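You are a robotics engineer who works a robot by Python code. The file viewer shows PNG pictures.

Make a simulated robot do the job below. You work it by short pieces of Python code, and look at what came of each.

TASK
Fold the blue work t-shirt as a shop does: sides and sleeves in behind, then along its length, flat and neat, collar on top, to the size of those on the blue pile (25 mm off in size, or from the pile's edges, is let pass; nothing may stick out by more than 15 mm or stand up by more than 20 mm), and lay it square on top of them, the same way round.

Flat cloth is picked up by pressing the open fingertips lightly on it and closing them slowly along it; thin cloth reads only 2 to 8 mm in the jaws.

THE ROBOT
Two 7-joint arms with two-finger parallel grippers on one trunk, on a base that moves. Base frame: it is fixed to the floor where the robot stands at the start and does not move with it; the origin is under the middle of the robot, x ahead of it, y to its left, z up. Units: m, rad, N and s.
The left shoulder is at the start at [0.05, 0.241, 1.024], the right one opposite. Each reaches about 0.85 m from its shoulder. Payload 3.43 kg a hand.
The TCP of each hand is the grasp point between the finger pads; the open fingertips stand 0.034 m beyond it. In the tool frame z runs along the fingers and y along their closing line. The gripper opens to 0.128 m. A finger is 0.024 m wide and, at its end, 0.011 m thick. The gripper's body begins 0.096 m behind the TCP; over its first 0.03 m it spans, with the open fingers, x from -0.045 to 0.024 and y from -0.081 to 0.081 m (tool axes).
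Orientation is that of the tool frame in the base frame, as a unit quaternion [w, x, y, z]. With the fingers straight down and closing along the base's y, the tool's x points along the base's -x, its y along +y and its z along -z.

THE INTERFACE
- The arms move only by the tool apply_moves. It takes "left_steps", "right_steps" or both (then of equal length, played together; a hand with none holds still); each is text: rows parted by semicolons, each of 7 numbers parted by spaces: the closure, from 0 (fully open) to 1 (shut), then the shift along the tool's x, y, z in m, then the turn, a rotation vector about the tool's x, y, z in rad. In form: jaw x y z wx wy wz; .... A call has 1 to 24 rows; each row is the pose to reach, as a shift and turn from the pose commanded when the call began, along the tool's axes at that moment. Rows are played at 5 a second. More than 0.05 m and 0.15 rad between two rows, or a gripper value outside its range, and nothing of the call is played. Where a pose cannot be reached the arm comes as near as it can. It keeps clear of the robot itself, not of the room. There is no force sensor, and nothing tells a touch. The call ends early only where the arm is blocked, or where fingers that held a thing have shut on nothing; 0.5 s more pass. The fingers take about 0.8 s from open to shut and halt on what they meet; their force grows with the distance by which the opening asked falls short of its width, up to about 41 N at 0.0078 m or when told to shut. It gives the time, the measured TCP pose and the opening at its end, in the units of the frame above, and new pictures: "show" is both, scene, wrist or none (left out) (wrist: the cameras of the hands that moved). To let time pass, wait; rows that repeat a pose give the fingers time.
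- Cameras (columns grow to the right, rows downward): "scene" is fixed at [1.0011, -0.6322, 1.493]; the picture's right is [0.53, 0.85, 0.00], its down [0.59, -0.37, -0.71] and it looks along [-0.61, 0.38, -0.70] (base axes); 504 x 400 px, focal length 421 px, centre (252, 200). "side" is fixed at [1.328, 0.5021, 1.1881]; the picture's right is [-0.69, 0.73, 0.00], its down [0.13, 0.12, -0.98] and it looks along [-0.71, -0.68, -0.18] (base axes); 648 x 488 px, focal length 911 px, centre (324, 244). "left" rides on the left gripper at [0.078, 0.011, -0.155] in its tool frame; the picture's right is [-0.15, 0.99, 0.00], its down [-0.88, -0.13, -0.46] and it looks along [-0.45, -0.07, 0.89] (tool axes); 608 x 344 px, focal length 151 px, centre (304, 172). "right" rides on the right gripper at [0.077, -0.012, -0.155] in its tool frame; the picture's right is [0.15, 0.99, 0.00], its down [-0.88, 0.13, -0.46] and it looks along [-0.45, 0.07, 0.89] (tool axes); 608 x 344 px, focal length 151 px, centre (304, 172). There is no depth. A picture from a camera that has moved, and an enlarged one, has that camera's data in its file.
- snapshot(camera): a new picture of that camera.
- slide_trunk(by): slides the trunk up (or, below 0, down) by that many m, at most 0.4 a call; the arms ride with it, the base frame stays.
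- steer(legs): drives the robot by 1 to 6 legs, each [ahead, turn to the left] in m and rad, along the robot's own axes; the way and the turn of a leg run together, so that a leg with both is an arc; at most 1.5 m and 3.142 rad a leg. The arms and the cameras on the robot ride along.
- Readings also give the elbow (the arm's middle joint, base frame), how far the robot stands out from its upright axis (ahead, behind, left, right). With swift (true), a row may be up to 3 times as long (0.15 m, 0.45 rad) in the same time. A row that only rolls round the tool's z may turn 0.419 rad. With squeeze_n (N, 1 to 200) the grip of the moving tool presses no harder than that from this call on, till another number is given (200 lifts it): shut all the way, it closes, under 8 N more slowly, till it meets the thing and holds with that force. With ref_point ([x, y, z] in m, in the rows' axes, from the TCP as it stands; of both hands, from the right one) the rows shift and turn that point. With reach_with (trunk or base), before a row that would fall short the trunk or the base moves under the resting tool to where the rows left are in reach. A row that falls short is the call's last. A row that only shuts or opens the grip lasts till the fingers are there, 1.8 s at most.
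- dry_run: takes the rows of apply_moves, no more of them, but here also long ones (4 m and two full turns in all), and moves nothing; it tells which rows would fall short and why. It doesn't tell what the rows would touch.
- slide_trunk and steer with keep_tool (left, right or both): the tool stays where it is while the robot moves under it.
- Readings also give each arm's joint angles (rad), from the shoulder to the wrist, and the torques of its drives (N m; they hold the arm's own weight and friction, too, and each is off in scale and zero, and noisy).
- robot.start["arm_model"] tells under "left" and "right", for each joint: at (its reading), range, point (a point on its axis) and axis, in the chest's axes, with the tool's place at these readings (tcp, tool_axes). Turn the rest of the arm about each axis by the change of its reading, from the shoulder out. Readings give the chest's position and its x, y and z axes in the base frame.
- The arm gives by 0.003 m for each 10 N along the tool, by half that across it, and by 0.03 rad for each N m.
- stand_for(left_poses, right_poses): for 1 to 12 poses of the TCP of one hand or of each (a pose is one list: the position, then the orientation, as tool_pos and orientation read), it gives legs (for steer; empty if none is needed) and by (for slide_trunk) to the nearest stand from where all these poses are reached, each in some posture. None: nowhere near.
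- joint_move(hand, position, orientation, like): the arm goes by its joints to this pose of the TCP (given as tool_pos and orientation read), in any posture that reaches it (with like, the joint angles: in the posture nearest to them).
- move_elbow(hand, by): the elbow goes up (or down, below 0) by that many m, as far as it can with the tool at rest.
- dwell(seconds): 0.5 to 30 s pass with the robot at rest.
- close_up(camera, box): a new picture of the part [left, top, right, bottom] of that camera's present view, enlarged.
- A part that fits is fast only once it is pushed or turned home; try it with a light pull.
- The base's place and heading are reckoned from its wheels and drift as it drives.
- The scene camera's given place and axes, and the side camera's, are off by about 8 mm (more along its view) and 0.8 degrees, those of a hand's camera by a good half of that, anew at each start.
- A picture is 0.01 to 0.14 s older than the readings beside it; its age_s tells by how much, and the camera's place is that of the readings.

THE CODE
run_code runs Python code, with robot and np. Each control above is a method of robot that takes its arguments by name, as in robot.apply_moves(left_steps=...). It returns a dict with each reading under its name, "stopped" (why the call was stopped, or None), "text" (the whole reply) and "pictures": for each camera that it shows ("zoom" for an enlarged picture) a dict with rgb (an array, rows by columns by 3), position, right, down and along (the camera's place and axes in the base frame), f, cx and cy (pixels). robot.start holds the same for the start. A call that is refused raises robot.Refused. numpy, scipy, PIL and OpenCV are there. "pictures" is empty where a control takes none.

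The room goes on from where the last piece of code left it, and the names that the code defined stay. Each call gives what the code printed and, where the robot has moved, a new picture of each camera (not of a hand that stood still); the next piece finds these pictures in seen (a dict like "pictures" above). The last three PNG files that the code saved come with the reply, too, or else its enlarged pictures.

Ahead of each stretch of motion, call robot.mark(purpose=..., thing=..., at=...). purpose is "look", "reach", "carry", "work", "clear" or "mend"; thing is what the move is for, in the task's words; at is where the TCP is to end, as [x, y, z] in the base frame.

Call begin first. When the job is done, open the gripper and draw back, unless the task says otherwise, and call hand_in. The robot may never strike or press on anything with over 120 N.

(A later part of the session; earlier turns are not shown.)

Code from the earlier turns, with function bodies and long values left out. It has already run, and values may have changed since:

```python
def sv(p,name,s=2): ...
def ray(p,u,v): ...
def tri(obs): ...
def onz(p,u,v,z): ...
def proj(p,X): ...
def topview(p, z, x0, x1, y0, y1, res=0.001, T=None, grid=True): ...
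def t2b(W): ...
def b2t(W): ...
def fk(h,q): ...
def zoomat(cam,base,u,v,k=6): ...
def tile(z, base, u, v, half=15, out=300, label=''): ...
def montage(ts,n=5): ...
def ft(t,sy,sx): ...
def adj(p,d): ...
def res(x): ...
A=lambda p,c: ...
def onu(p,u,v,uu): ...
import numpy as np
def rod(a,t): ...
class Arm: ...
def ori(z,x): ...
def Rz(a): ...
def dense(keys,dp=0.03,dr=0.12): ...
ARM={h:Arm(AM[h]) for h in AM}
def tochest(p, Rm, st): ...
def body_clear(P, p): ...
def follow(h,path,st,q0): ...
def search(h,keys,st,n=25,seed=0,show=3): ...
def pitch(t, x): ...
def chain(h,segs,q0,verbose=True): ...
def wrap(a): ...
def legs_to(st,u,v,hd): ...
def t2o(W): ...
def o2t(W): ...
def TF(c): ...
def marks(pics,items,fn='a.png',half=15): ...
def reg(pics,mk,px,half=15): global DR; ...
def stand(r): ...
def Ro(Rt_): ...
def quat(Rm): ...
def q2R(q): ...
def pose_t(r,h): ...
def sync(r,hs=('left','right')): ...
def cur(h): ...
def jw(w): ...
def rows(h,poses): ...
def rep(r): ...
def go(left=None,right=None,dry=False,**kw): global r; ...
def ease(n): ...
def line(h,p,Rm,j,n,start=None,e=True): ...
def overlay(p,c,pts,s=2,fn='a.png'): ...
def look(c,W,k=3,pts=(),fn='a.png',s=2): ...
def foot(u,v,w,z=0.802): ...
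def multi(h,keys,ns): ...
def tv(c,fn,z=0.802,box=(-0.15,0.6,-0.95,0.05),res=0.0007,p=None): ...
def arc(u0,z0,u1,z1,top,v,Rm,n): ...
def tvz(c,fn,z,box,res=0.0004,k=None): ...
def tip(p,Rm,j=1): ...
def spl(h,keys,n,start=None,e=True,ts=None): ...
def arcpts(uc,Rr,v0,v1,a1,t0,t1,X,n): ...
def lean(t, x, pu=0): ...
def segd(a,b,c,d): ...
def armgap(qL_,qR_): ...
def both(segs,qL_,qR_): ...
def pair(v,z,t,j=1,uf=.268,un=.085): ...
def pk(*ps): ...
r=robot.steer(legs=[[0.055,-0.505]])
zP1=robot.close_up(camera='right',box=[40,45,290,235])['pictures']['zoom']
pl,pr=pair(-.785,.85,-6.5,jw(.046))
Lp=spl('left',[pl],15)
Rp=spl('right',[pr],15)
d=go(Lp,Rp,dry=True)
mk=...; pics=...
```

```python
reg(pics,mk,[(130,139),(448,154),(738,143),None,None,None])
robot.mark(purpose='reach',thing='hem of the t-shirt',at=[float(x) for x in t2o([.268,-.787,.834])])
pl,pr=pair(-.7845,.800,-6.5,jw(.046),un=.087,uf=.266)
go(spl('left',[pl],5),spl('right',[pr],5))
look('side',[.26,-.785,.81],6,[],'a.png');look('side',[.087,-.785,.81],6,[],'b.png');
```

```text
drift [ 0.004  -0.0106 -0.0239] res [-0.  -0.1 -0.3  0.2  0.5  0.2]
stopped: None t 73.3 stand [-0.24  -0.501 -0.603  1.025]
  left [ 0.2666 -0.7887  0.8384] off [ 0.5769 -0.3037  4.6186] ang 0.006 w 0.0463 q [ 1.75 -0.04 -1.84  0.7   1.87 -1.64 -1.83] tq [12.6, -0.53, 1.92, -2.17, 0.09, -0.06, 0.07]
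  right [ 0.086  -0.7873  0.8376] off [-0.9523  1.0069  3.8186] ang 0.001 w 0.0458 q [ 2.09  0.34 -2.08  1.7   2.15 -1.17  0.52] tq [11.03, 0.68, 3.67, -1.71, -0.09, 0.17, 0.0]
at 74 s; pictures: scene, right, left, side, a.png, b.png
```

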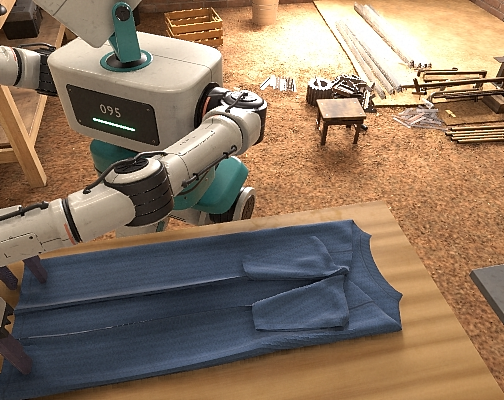

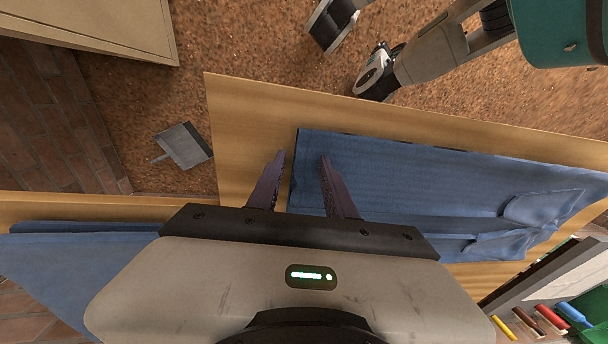

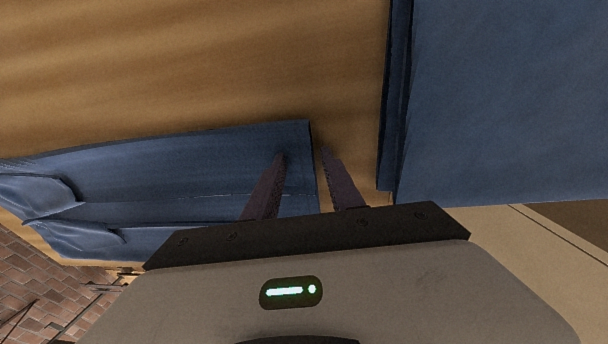

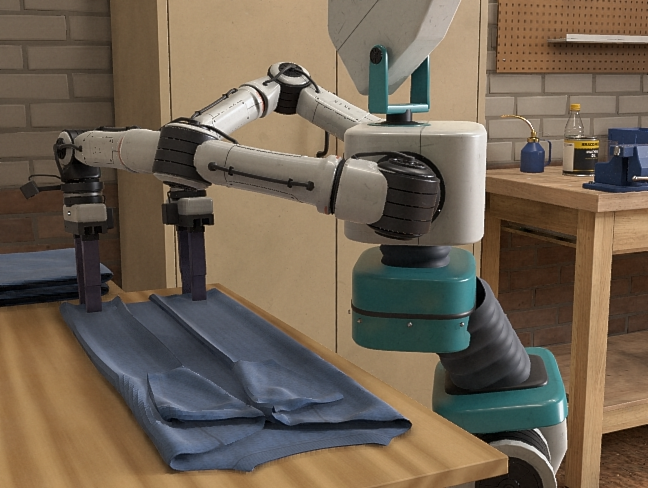

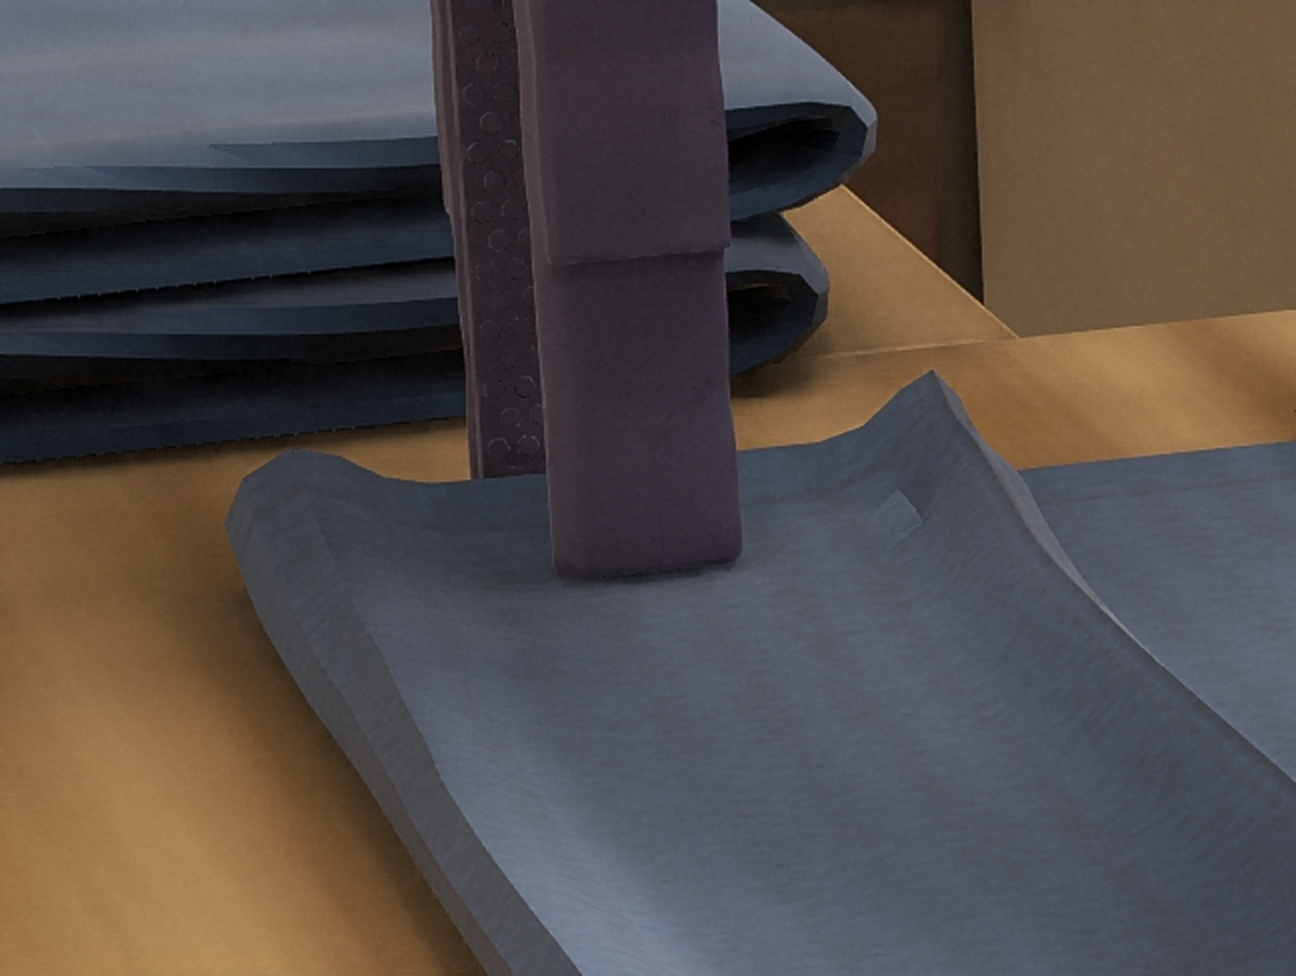

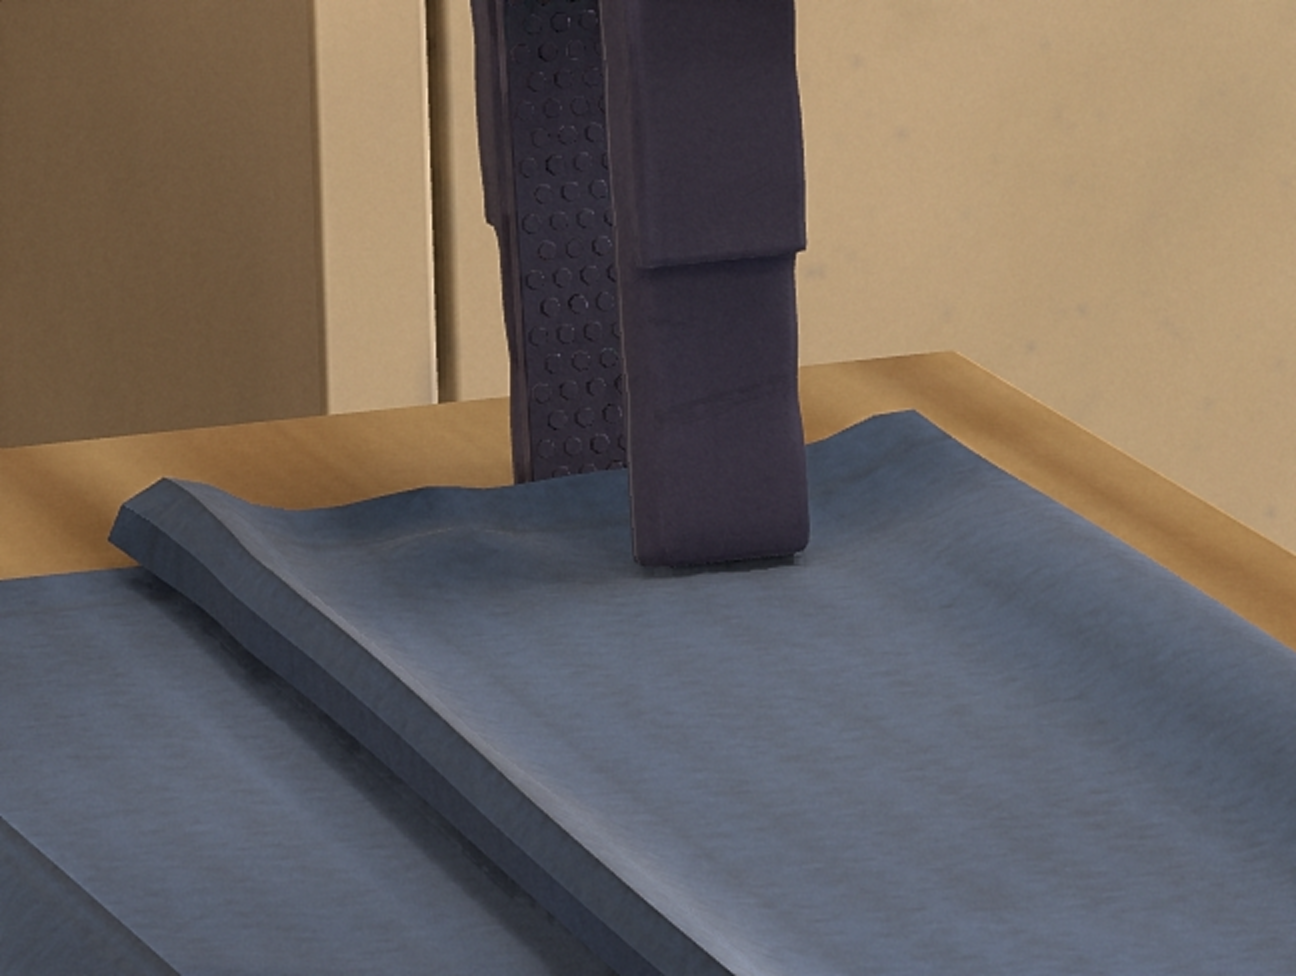

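```python
robot.mark(purpose='work',thing='pinch the hem of the t-shirt',at=[float(x) for x in t2o([.266,-.772,.836])])
n=10;Lp=[];Rp=[]
for k in range(1,n+1):
    a=k/n;w=.046*(1-a);we=max(w,.009);tau=6.5+5.5*a
    zc=.8038-we/2*np.sin(np.radians(tau));v=-.7845+.023-we/2
    pl,pr=pair(v,zc,-tau,jw(w),un=.087,uf=.266);Lp.append(pl);Rp.append(pr)
d=go(Lp,Rp,dry=True)
if 'every row' in d['text']:
    go(Lp+Lp[-1:],Rp+Rp[-1:])
    look('left',[.266,-.77,.81],4,[],'a.png');look('right',[.087,-.77,.81],4,[],'b.png');look('side',[.18,-.785,.81],3.2,[],'c.png')
```

```text
every row is in reach
stopped: None t 76.0 stand [-0.239 -0.501 -0.603  1.025]
  left [ 0.2662 -0.7733  0.8374] off [ 0.2107 -0.2436  1.2786] ang 0.003 w 0.0078 q [ 1.74 -0.08 -1.86  0.64  1.85 -1.74 -1.86] tq [15.75, 0.17, 1.51, -3.34, -0.01, -0.32, 0.03]
  right [ 0.087  -0.7719  0.8393] off [0.0375 1.173  3.1786] ang 0.003 w 0.0048 q [ 2.05  0.36 -2.03  1.69  2.19 -1.16  0.49] tq [11.11, -0.3, 3.67, -1.44, -0.11, -0.28, -0.08]
at 76 s; pictures: scene, right, left, side, a.png, b.png, c.png
```

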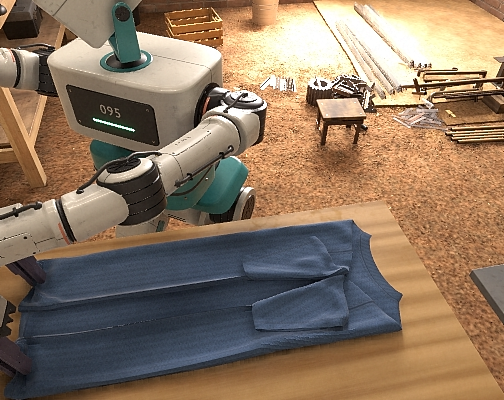

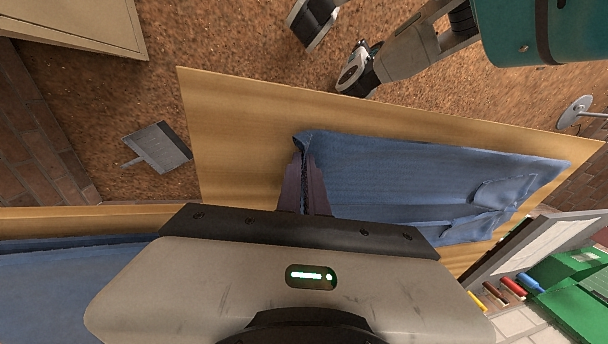

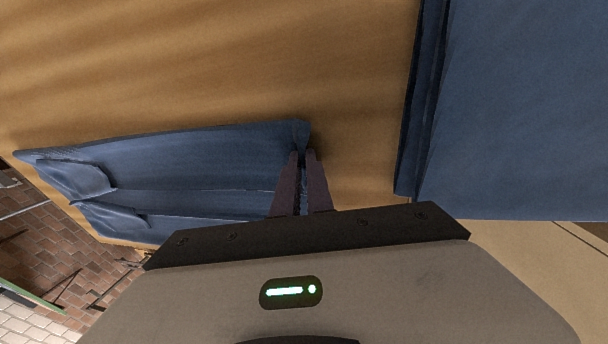

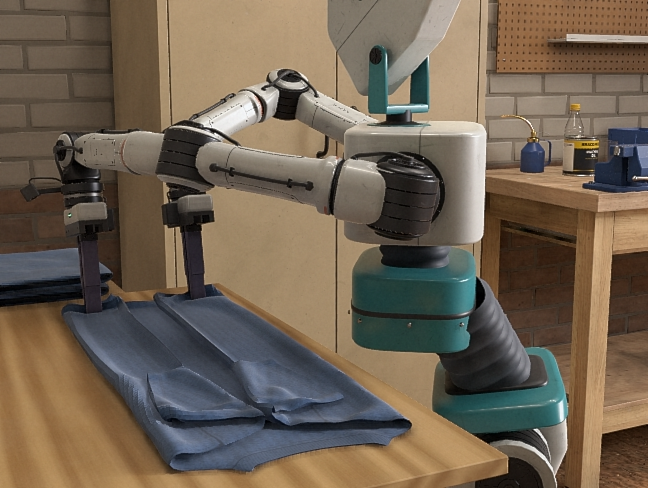

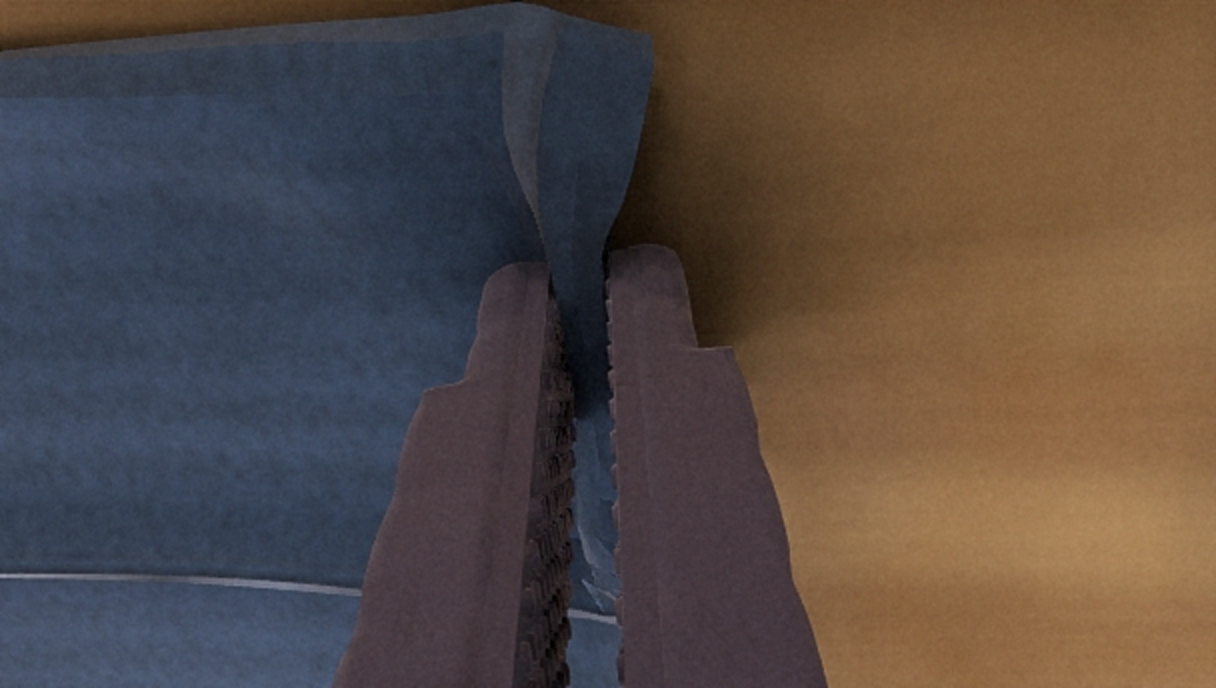

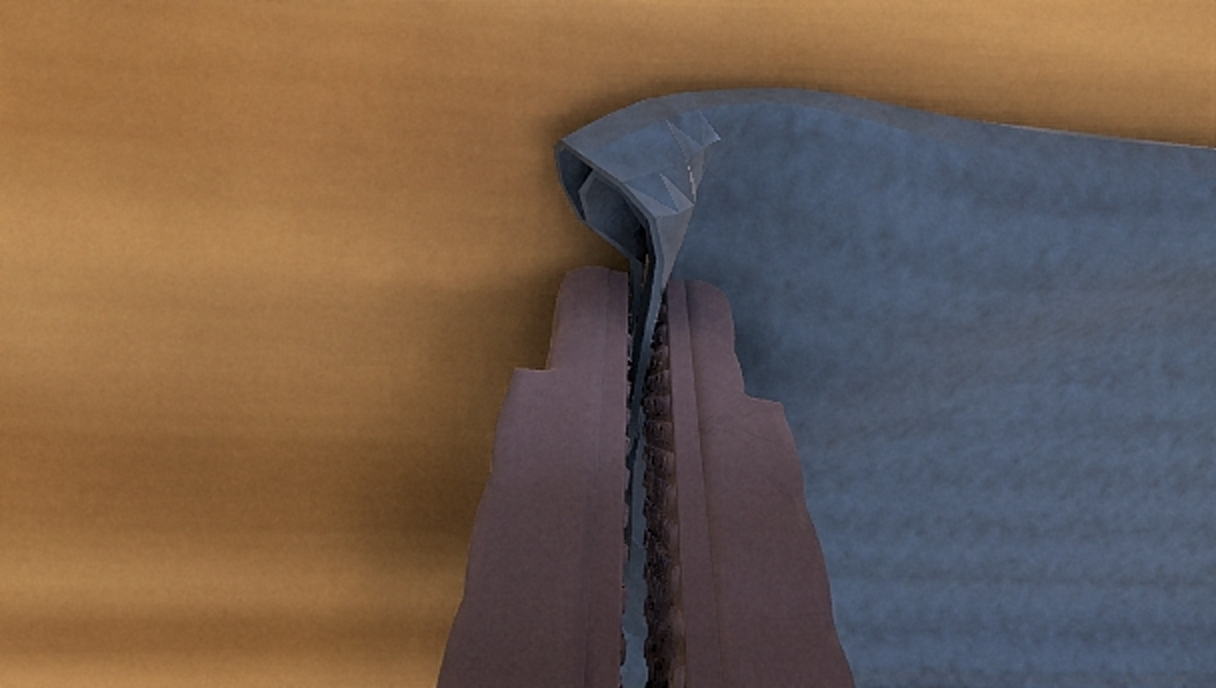

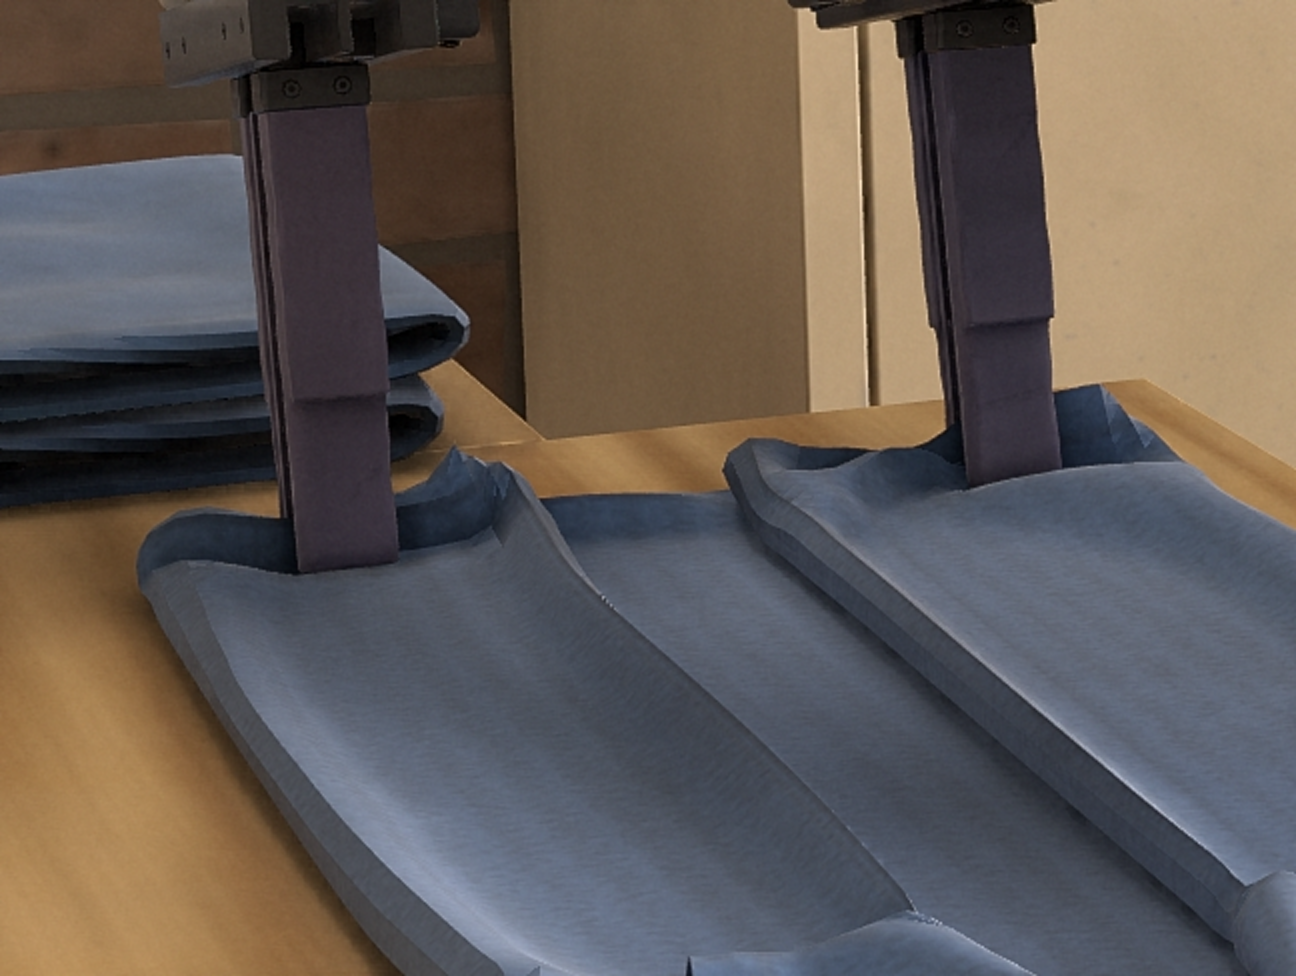

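```python
UF,UN=.266,.087
def pr2(v,z,t,j=1,du=0): return pair(v,z,t,j,uf=UF+du,un=UN+du)
robot.mark(purpose='work',thing='fold the t-shirt along its length',at=[float(x) for x in t2o([.266,-.92,1.1])])
kl,kr=pk(pr2(-.785,.86,8),pr2(-.86,.98,42),pr2(-.95,1.085,68))
Lp=spl('left',kl,18,ts=[0,.25,.62,1]);Rp=spl('right',kr,18,ts=[0,.25,.62,1])
d=go(Lp,Rp,dry=True)
if 'every row' in d['text']:
    go(Lp,Rp)
    tvz('scene','b.png',0.803,(-0.02,0.40,-0.84,-0.24),0.0005);look('side',[.18,-.7,.92],1.7,[],'a.png')
```

```text
every row is in reach
stopped: None t 80.0 stand [-0.239 -0.502 -0.603  1.024]
  left [ 0.2663 -0.9189  1.0976] off [ 0.3388 -0.3865 -0.1366] ang 0.007 w 0.0067 q [ 1.8   0.38 -1.42  1.25  1.79 -0.68 -1.65] tq [16.86, -0.11, 5.91, -1.69, 0.05, 1.24, 0.04]
  right [ 0.0861 -0.9177  1.0983] off [-0.9309  0.8116  0.5634] ang 0.003 w 0.0046 q [ 2.65 -0.09 -2.31  1.61  1.72 -1.7   0.51] tq [11.24, 4.67, 1.27, -4.19, -0.97, -0.63, 0.03]
at 81 s; pictures: scene, right, left, side, b.png, a.png
```

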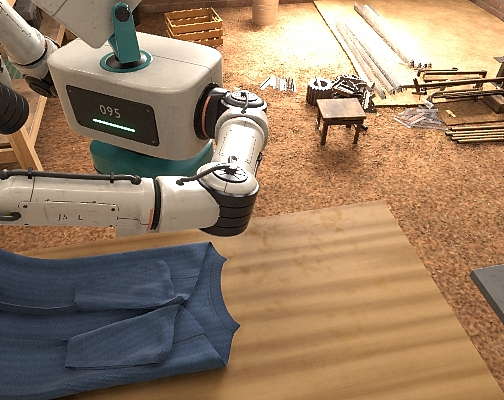

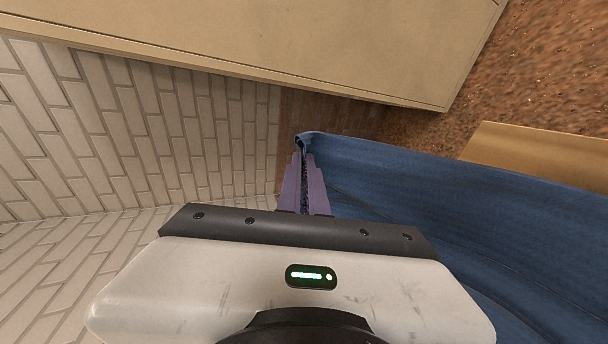

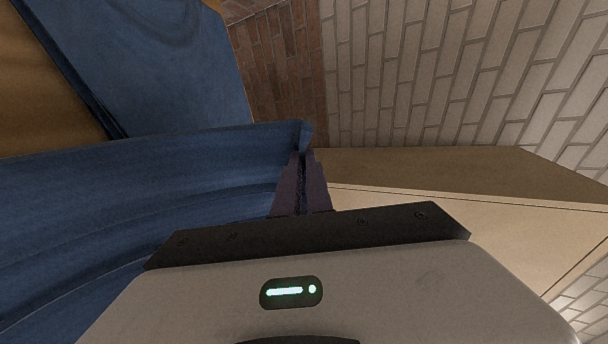

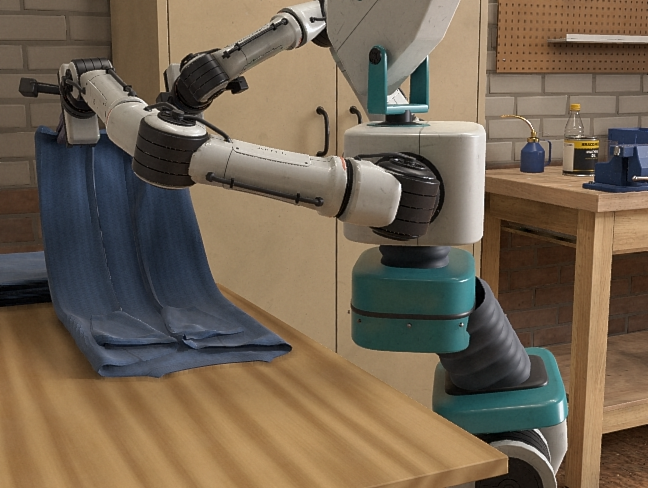

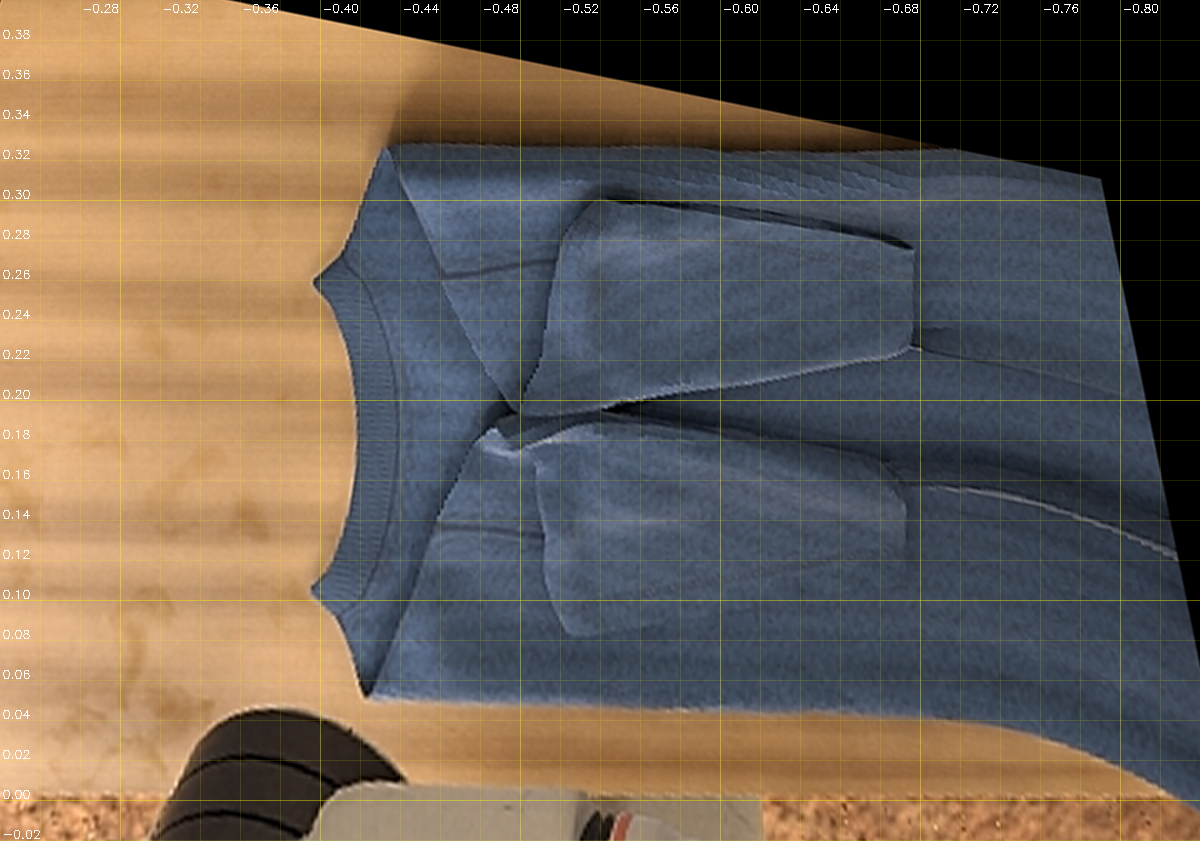

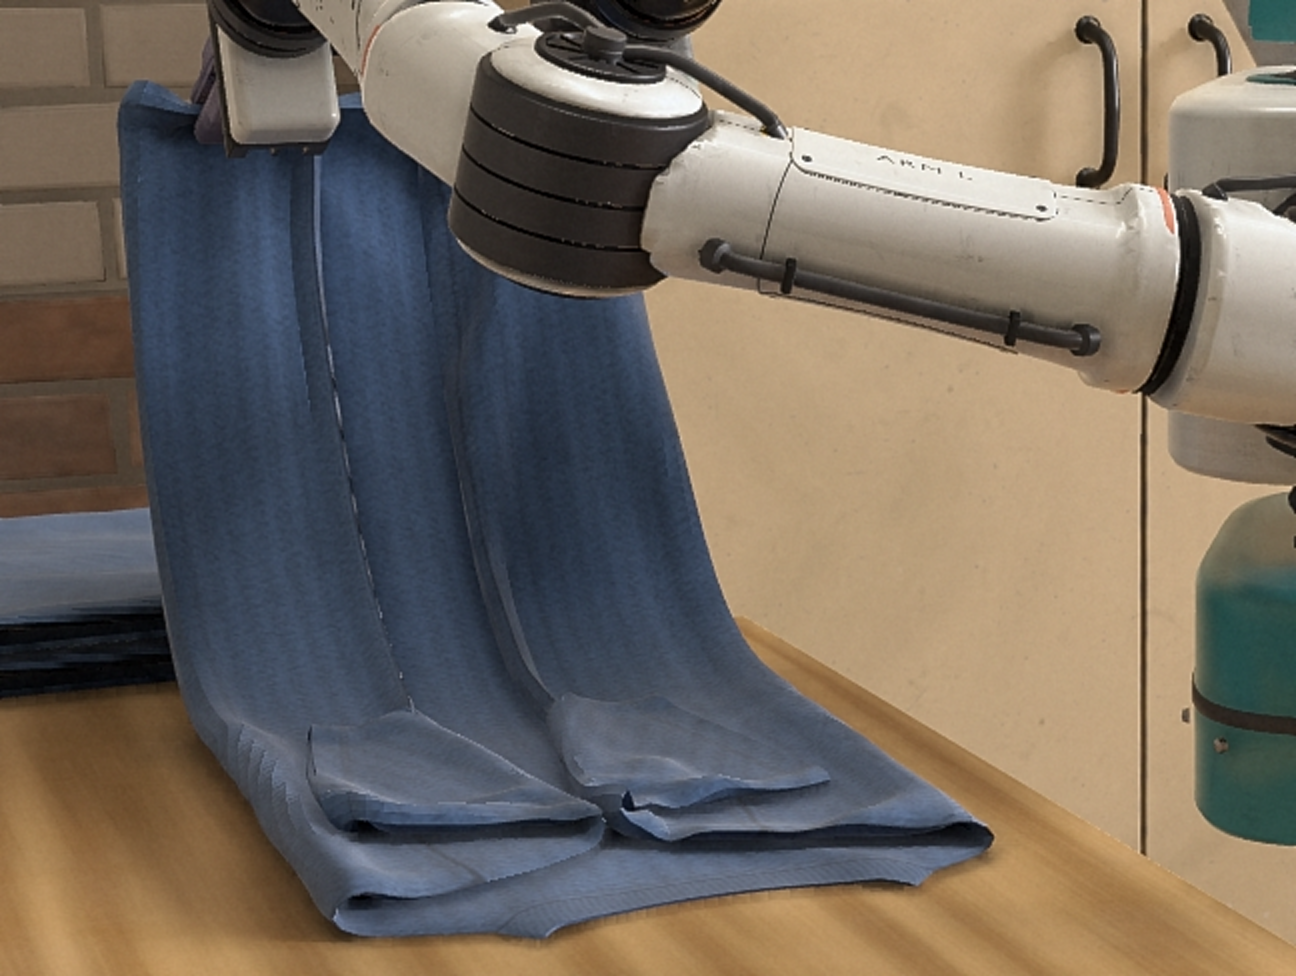

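```python
kl,kr=pk(pr2(-.82,1.085,58,du=.002),pr2(-.70,1.085,48,du=.005))
Lp=spl('left',kl,12,ts=[0,.52,1]);Rp=spl('right',kr,12,ts=[0,.52,1])
d=go(Lp,Rp,dry=True)
st=stand(r)
qa=both([('over',kl,kr,st)],r['left_joint angles'],r['right_joint angles'])
for h2 in (4,7,10):
    sb=(st[0],st[1],np.radians(h2),1.024)
    qs=[ARM[h].ik(*tochest(*(kl,kr)[i][-1][:2],sb),qa[i],it=100) for i,h in enumerate(('left','right'))];print(h2,[(round(q[1],4),q[0].round(2)) for q in qs])
    qb=both([('lay',*pk(pr2(-.6,.99,42,du=.008),pr2(-.52,.91,35,du=.01),pr2(-.425,.835,25,du=.012)),sb)],qs[0][0],qs[1][0])
```

```text
right hand would fall short: row 8, 9, 10, 11, 12 (row 8: the arm would meet the robot's body; short by 0.012 m and 0.017 rad; no clear posture reaches the last pose from here; it does with the tool turned by [0.122, -0.192, 0.14] rad about the base axes; with reach_with the robot looks for a place from which the rows are in reach)
over    gap 0.075 | n20 e0.000 mg0.68 cl0.148 [ 1.87  0.89 -1.18  1.65  1.91 -1.33 -1.64] | n20 e0.011 mg0.00 cl0.021 [ 2.66 -0.4  -1.88  1.1   2.12 -2.01  0.55]
4 [(np.float64(0.0), array([ 1.9 , -0.17, -1.16,  0.7 ,  2.04, -1.37, -2.2 ])), (np.float64(0.0003), array([ 2.89,  0.07, -2.29,  1.71,  2.41, -2.01,  0.91]))]
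lay     gap 0.030 | n20 e0.000 mg0.30 cl0.076 [ 1.55  0.5  -1.36  1.41  1.81 -1.44 -2.3 ] | n20 e0.000 mg0.00 cl0.040 [ 2.   -0.32 -1.82  1.3   2.09 -1.77  1.58]
7 [(np.float64(0.0), array([ 1.93, -0.28, -1.16,  0.55,  2.07, -1.4 , -2.29])), (np.float64(0.0002), array([ 2.92,  0.1 , -2.33,  1.75,  2.43, -2.01,  0.93]))]
lay     gap 0.025 | n20 e0.000 mg0.20 cl0.063 [ 1.56  0.42 -1.37  1.34  1.81 -1.45 -2.34] | n20 e0.000 mg0.00 cl0.047 [ 2.02 -0.26 -1.85  1.36  2.12 -1.74  1.61]
10 [(np.float64(0.0043), array([ 2.04, -0.4 , -1.46,  0.33,  2.46, -1.41, -2.44])), (np.float64(0.0002), array([ 2.96,  0.13, -2.37,  1.8 ,  2.45, -2.01,  0.94]))]
lay     gap 0.019 | n20 e0.000 mg0.11 cl0.048 [ 1.57  0.33 -1.38  1.27  1.83 -1.45 -2.38] | n20 e0.000 mg0.00 cl0.053 [ 2.04 -0.21 -1.88  1.41  2.14 -1.72  1.64]
at 81 s; pictures: scene, side
```

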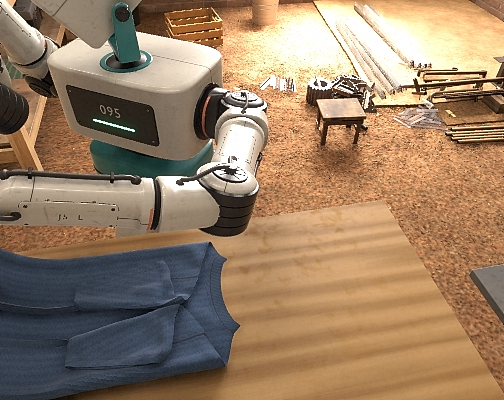

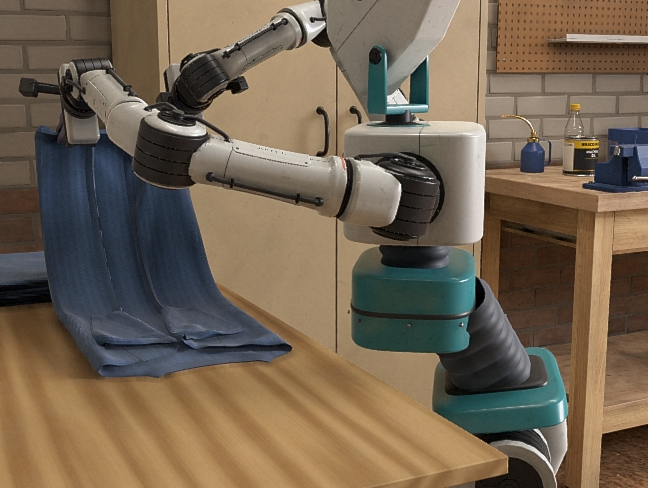

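```python
def virt(seq,verbose=True):
    # seq: list of (stand, poseL, poseR); dry run in present chest frame
    s0=stand(r);R0=Rz(s0[2]);Ls=[];Rs=[]
    for st,pl,pr in seq:
        for out,p in((Ls,pl),(Rs,pr)):
            pc,Rc=tochest(p[0],p[1],st);out.append((R0@pc+[s0[0],s0[1],s0[3]],R0@Rc,p[2]))
    d=robot.dry_run(left_steps=rows('left',Ls),right_steps=rows('right',Rs))
    if verbose: print(d['text'][:700])
    return d['text']
st=stand(r)
def S_(h,dz=0,du=0,dv=0): return (st[0]+du,st[1]+dv,np.radians(h),st[3]+dz)
h0=np.degrees(st[2])
for name,seq in {
 'one turn to 0':[(S_(h0),*pr2(-.88,1.085,55)),(S_(h0),*pr2(-.80,1.07,50)),(S_(-23),*pr2(-.80,1.07,50)),(S_(-11),*pr2(-.80,1.07,50)),(S_(-2),*pr2(-.80,1.07,50)),(S_(-2),*pr2(-.70,1.08,42)),(S_(-2),*pr2(-.6,.99,35,du=.008)),(S_(-2),*pr2(-.52,.91,27,du=.01)),(S_(-2),*pr2(-.46,.855,20,du=.012)),(S_(-2),*pr2(-.425,.835,15,du=.012)),(S_(-2),*pr2(-.385,.835,8,du=.012))],
 'two turns':[(S_(h0),*pr2(-.85,1.08,58)),(S_(-23),*pr2(-.85,1.08,58)),(S_(-11),*pr2(-.85,1.08,58)),(S_(-11),*pr2(-.70,1.08,48)),(S_(-11),*pr2(-.63,1.02,42,du=.008)),(S_(-1),*pr2(-.63,1.02,42,du=.008)),(S_(8),*pr2(-.63,1.02,42,du=.008)),(S_(8),*pr2(-.52,.91,35,du=.01)),(S_(8),*pr2(-.46,.855,28,du=.012)),(S_(8),*pr2(-.425,.835,25,du=.012)),(S_(8),*pr2(-.385,.835,15,du=.012))]}.items():
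    print(name);virt(seq)
```

```text
one turn to 0
right hand would fall short: row 9 (row 9: the arm would meet the robot's body; short by 0.058 m and 0.105 rad; another posture of the arm reaches the last pose; with reach_with the robot looks for a place from which the rows are in reach)
two turns
every row is in reach
at 81 s; pictures: scene, side
```

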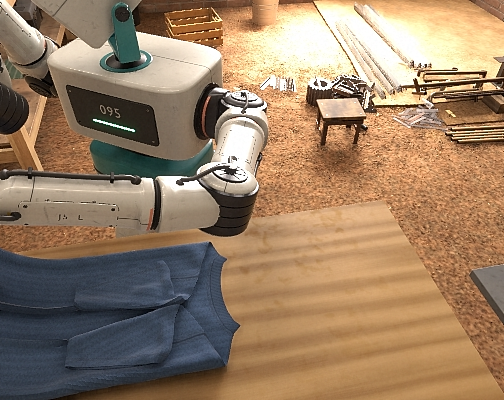

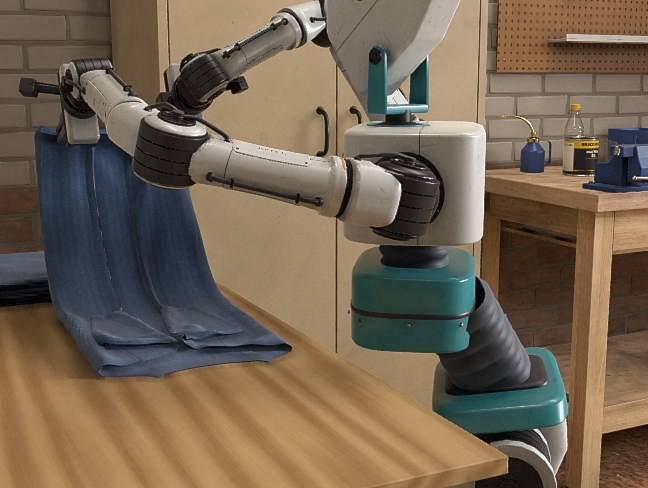

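```python
robot.mark(purpose='work',thing='fold the t-shirt along its length',at=[float(x) for x in t2o([.274,-.607,1.045])])
kl,kr=pk(pr2(-.85,1.08,58))
go(spl('left',kl,6),spl('right',kr,6))
r=robot.steer(legs=[[0,float(np.radians(-11)-stand(r)[2])]],keep_tool='both');print(r['text'][:300]);rep(r);sync(r)
kl,kr=pk(pr2(-.76,1.085,52,du=.002),pr2(-.70,1.08,48,du=.005),pr2(-.63,1.02,42,du=.008))
Lp=spl('left',kl,13);Rp=spl('right',kr,13)
d=go(Lp,Rp,dry=True)
if 'every row' in d['text'] and not r['stopped']:
    go(Lp,Rp)
    look('side',[.18,-.6,.9],1.7,[],'a.png')
```

```text
stopped: None t 82.3 stand [-0.239 -0.502 -0.603  1.024]
  left [ 0.2656 -0.8214  1.0979] off [-0.3515 -0.2209 -0.1173] ang 0.008 w 0.0067 q [ 1.9   0.61 -1.42  1.48  1.85 -0.91 -1.6 ] tq [15.39, -0.82, 6.04, -3.0, -0.04, 0.89, 0.09]
  right [ 0.0859 -0.8204  1.0983] off [-1.1021  0.7523  0.2827] ang 0.004 w 0.0046 q [ 2.68 -0.17 -2.12  1.48  1.94 -1.81  0.51] tq [8.82, 6.42, 1.59, -4.52, -0.75, -0.66, -0.1]
time: 87.0
left_tool_pos: [0.5027, -0.8456, 1.0975]
left_orientation: [0.477, 0.86, -0.159, -0.088]
left_grip_width: 0.0067
left_joint angles: [1.84, -0.072, -1.285, 0.859, 2.005, -1.005, -2.009]
left_joint torques: [16.71, 1.75, 4.45, -1.6, 0.36, 0.94, -0.01]
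left_elbow: [0.546, -0.38, 1.112]
right
stopped: None t 87.0 stand [-0.239 -0.502 -0.188  1.025]
  left [ 0.268  -0.8187  1.0975] off [ 2.036   2.4437 -0.5173] ang 0.011 w 0.0067 q [ 1.84 -0.07 -1.28  0.86  2.   -1.   -2.01] tq [16.71, 1.75, 4.45, -1.6, 0.36, 0.94, -0.01]
  right [ 0.0878 -0.8186  1.0991] off [0.762  2.5648 1.0827] ang 0.007 w 0.0046 q [ 2.83  0.16 -2.33  1.85  2.04 -1.9   0.72] tq [8.6, 2.38, 1.79, -4.09, -0.68, -0.83, 0.03]
every row is in reach
stopped: None t 90.4 stand [-0.239 -0.502 -0.188  1.024]
  left [ 0.2745 -0.6071  1.0447] off [ 0.4837  0.1213 -0.5669] ang 0.005 w 0.0064 q [ 1.82  0.47 -1.32  1.39  2.02 -1.28 -1.96] tq [15.28, -0.43, 5.33, -2.42, 0.25, 0.63, -0.03]
  right [ 0.0952 -0.607   1.0452] off [ 0.1937  0.2014 -0.0669] ang 0.003 w 0.0046 q [ 2.64 -0.22 -2.04  1.43  2.38 -1.92  0.98] tq [8.49, 6.26, 1.55, -4.36, -0.44, -0.68, -0.07]
at 91 s; pictures: scene, right, left, side, a.png
```

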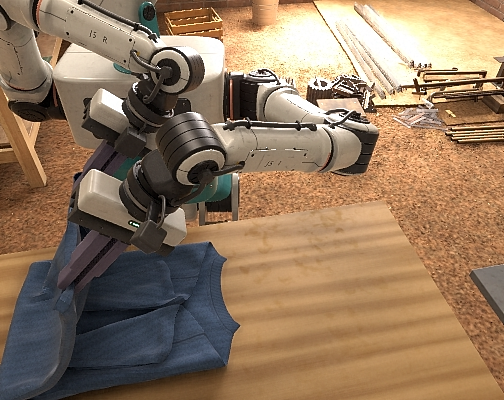

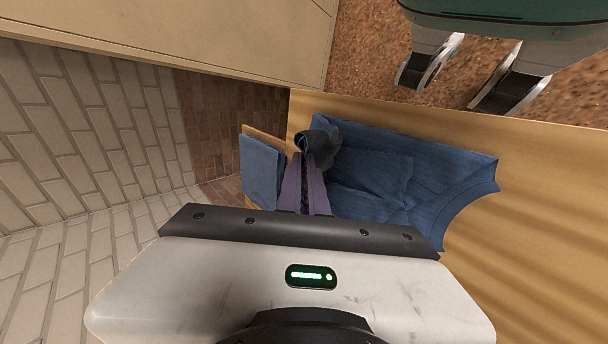

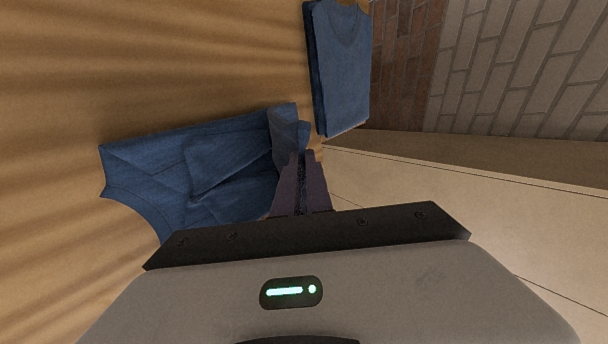

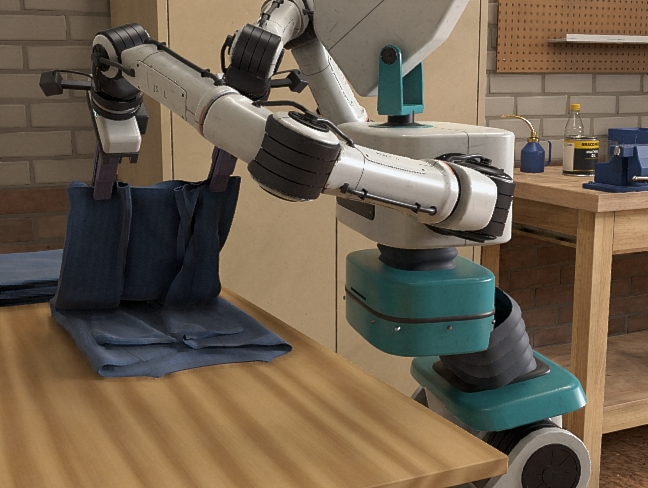

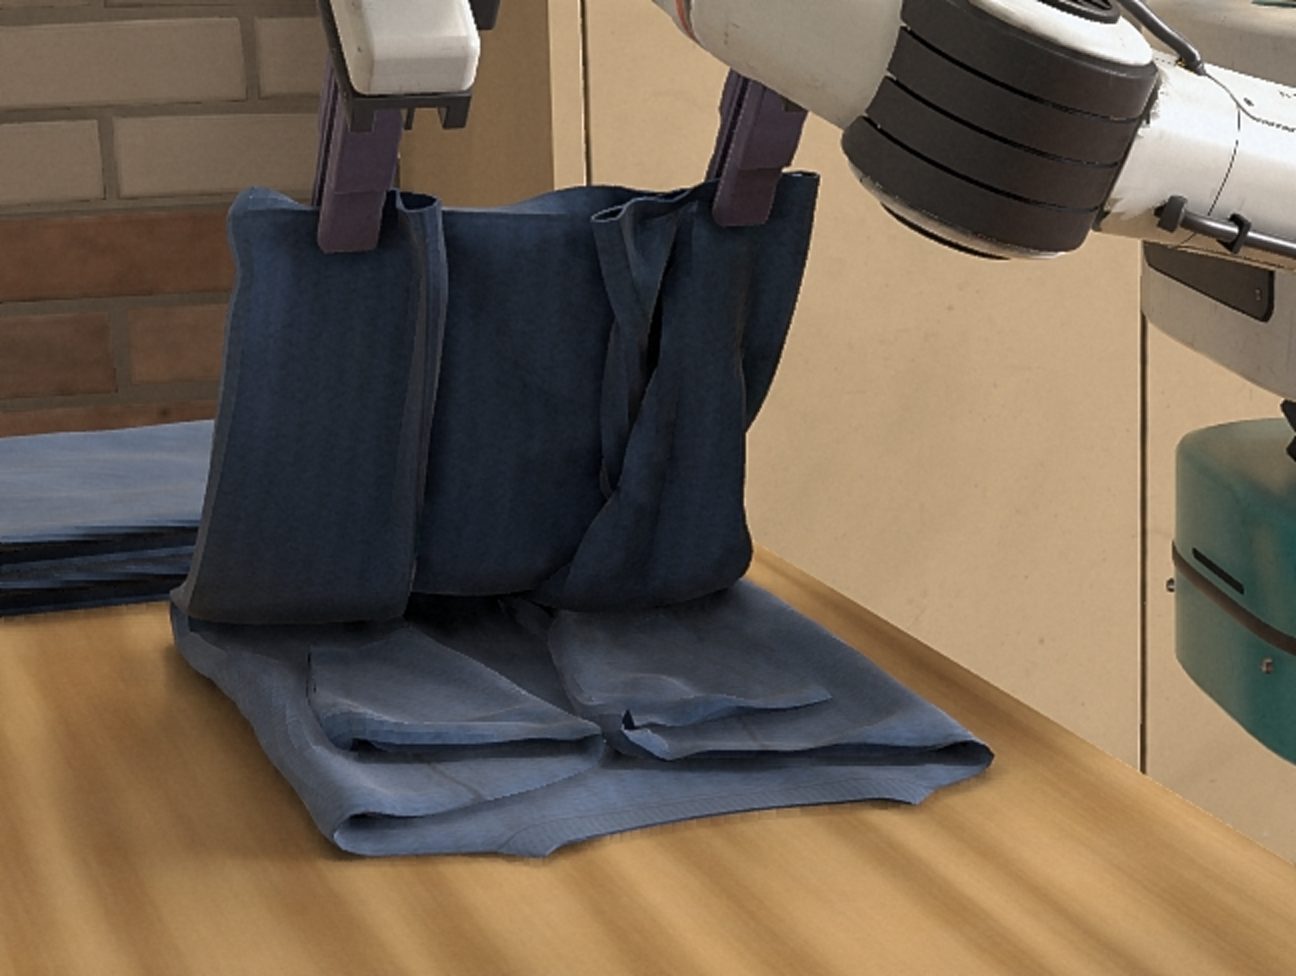

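```python
look('side',[.1,-.64,.92],3.2,[],'a.png');look('right',[.06,-.66,.9],3.5,[],'b.png');look('scene',[.12,-.68,.9],2.2,[],'c.png');
```

```text
at 91 s; pictures: a.png, b.png, c.png
```

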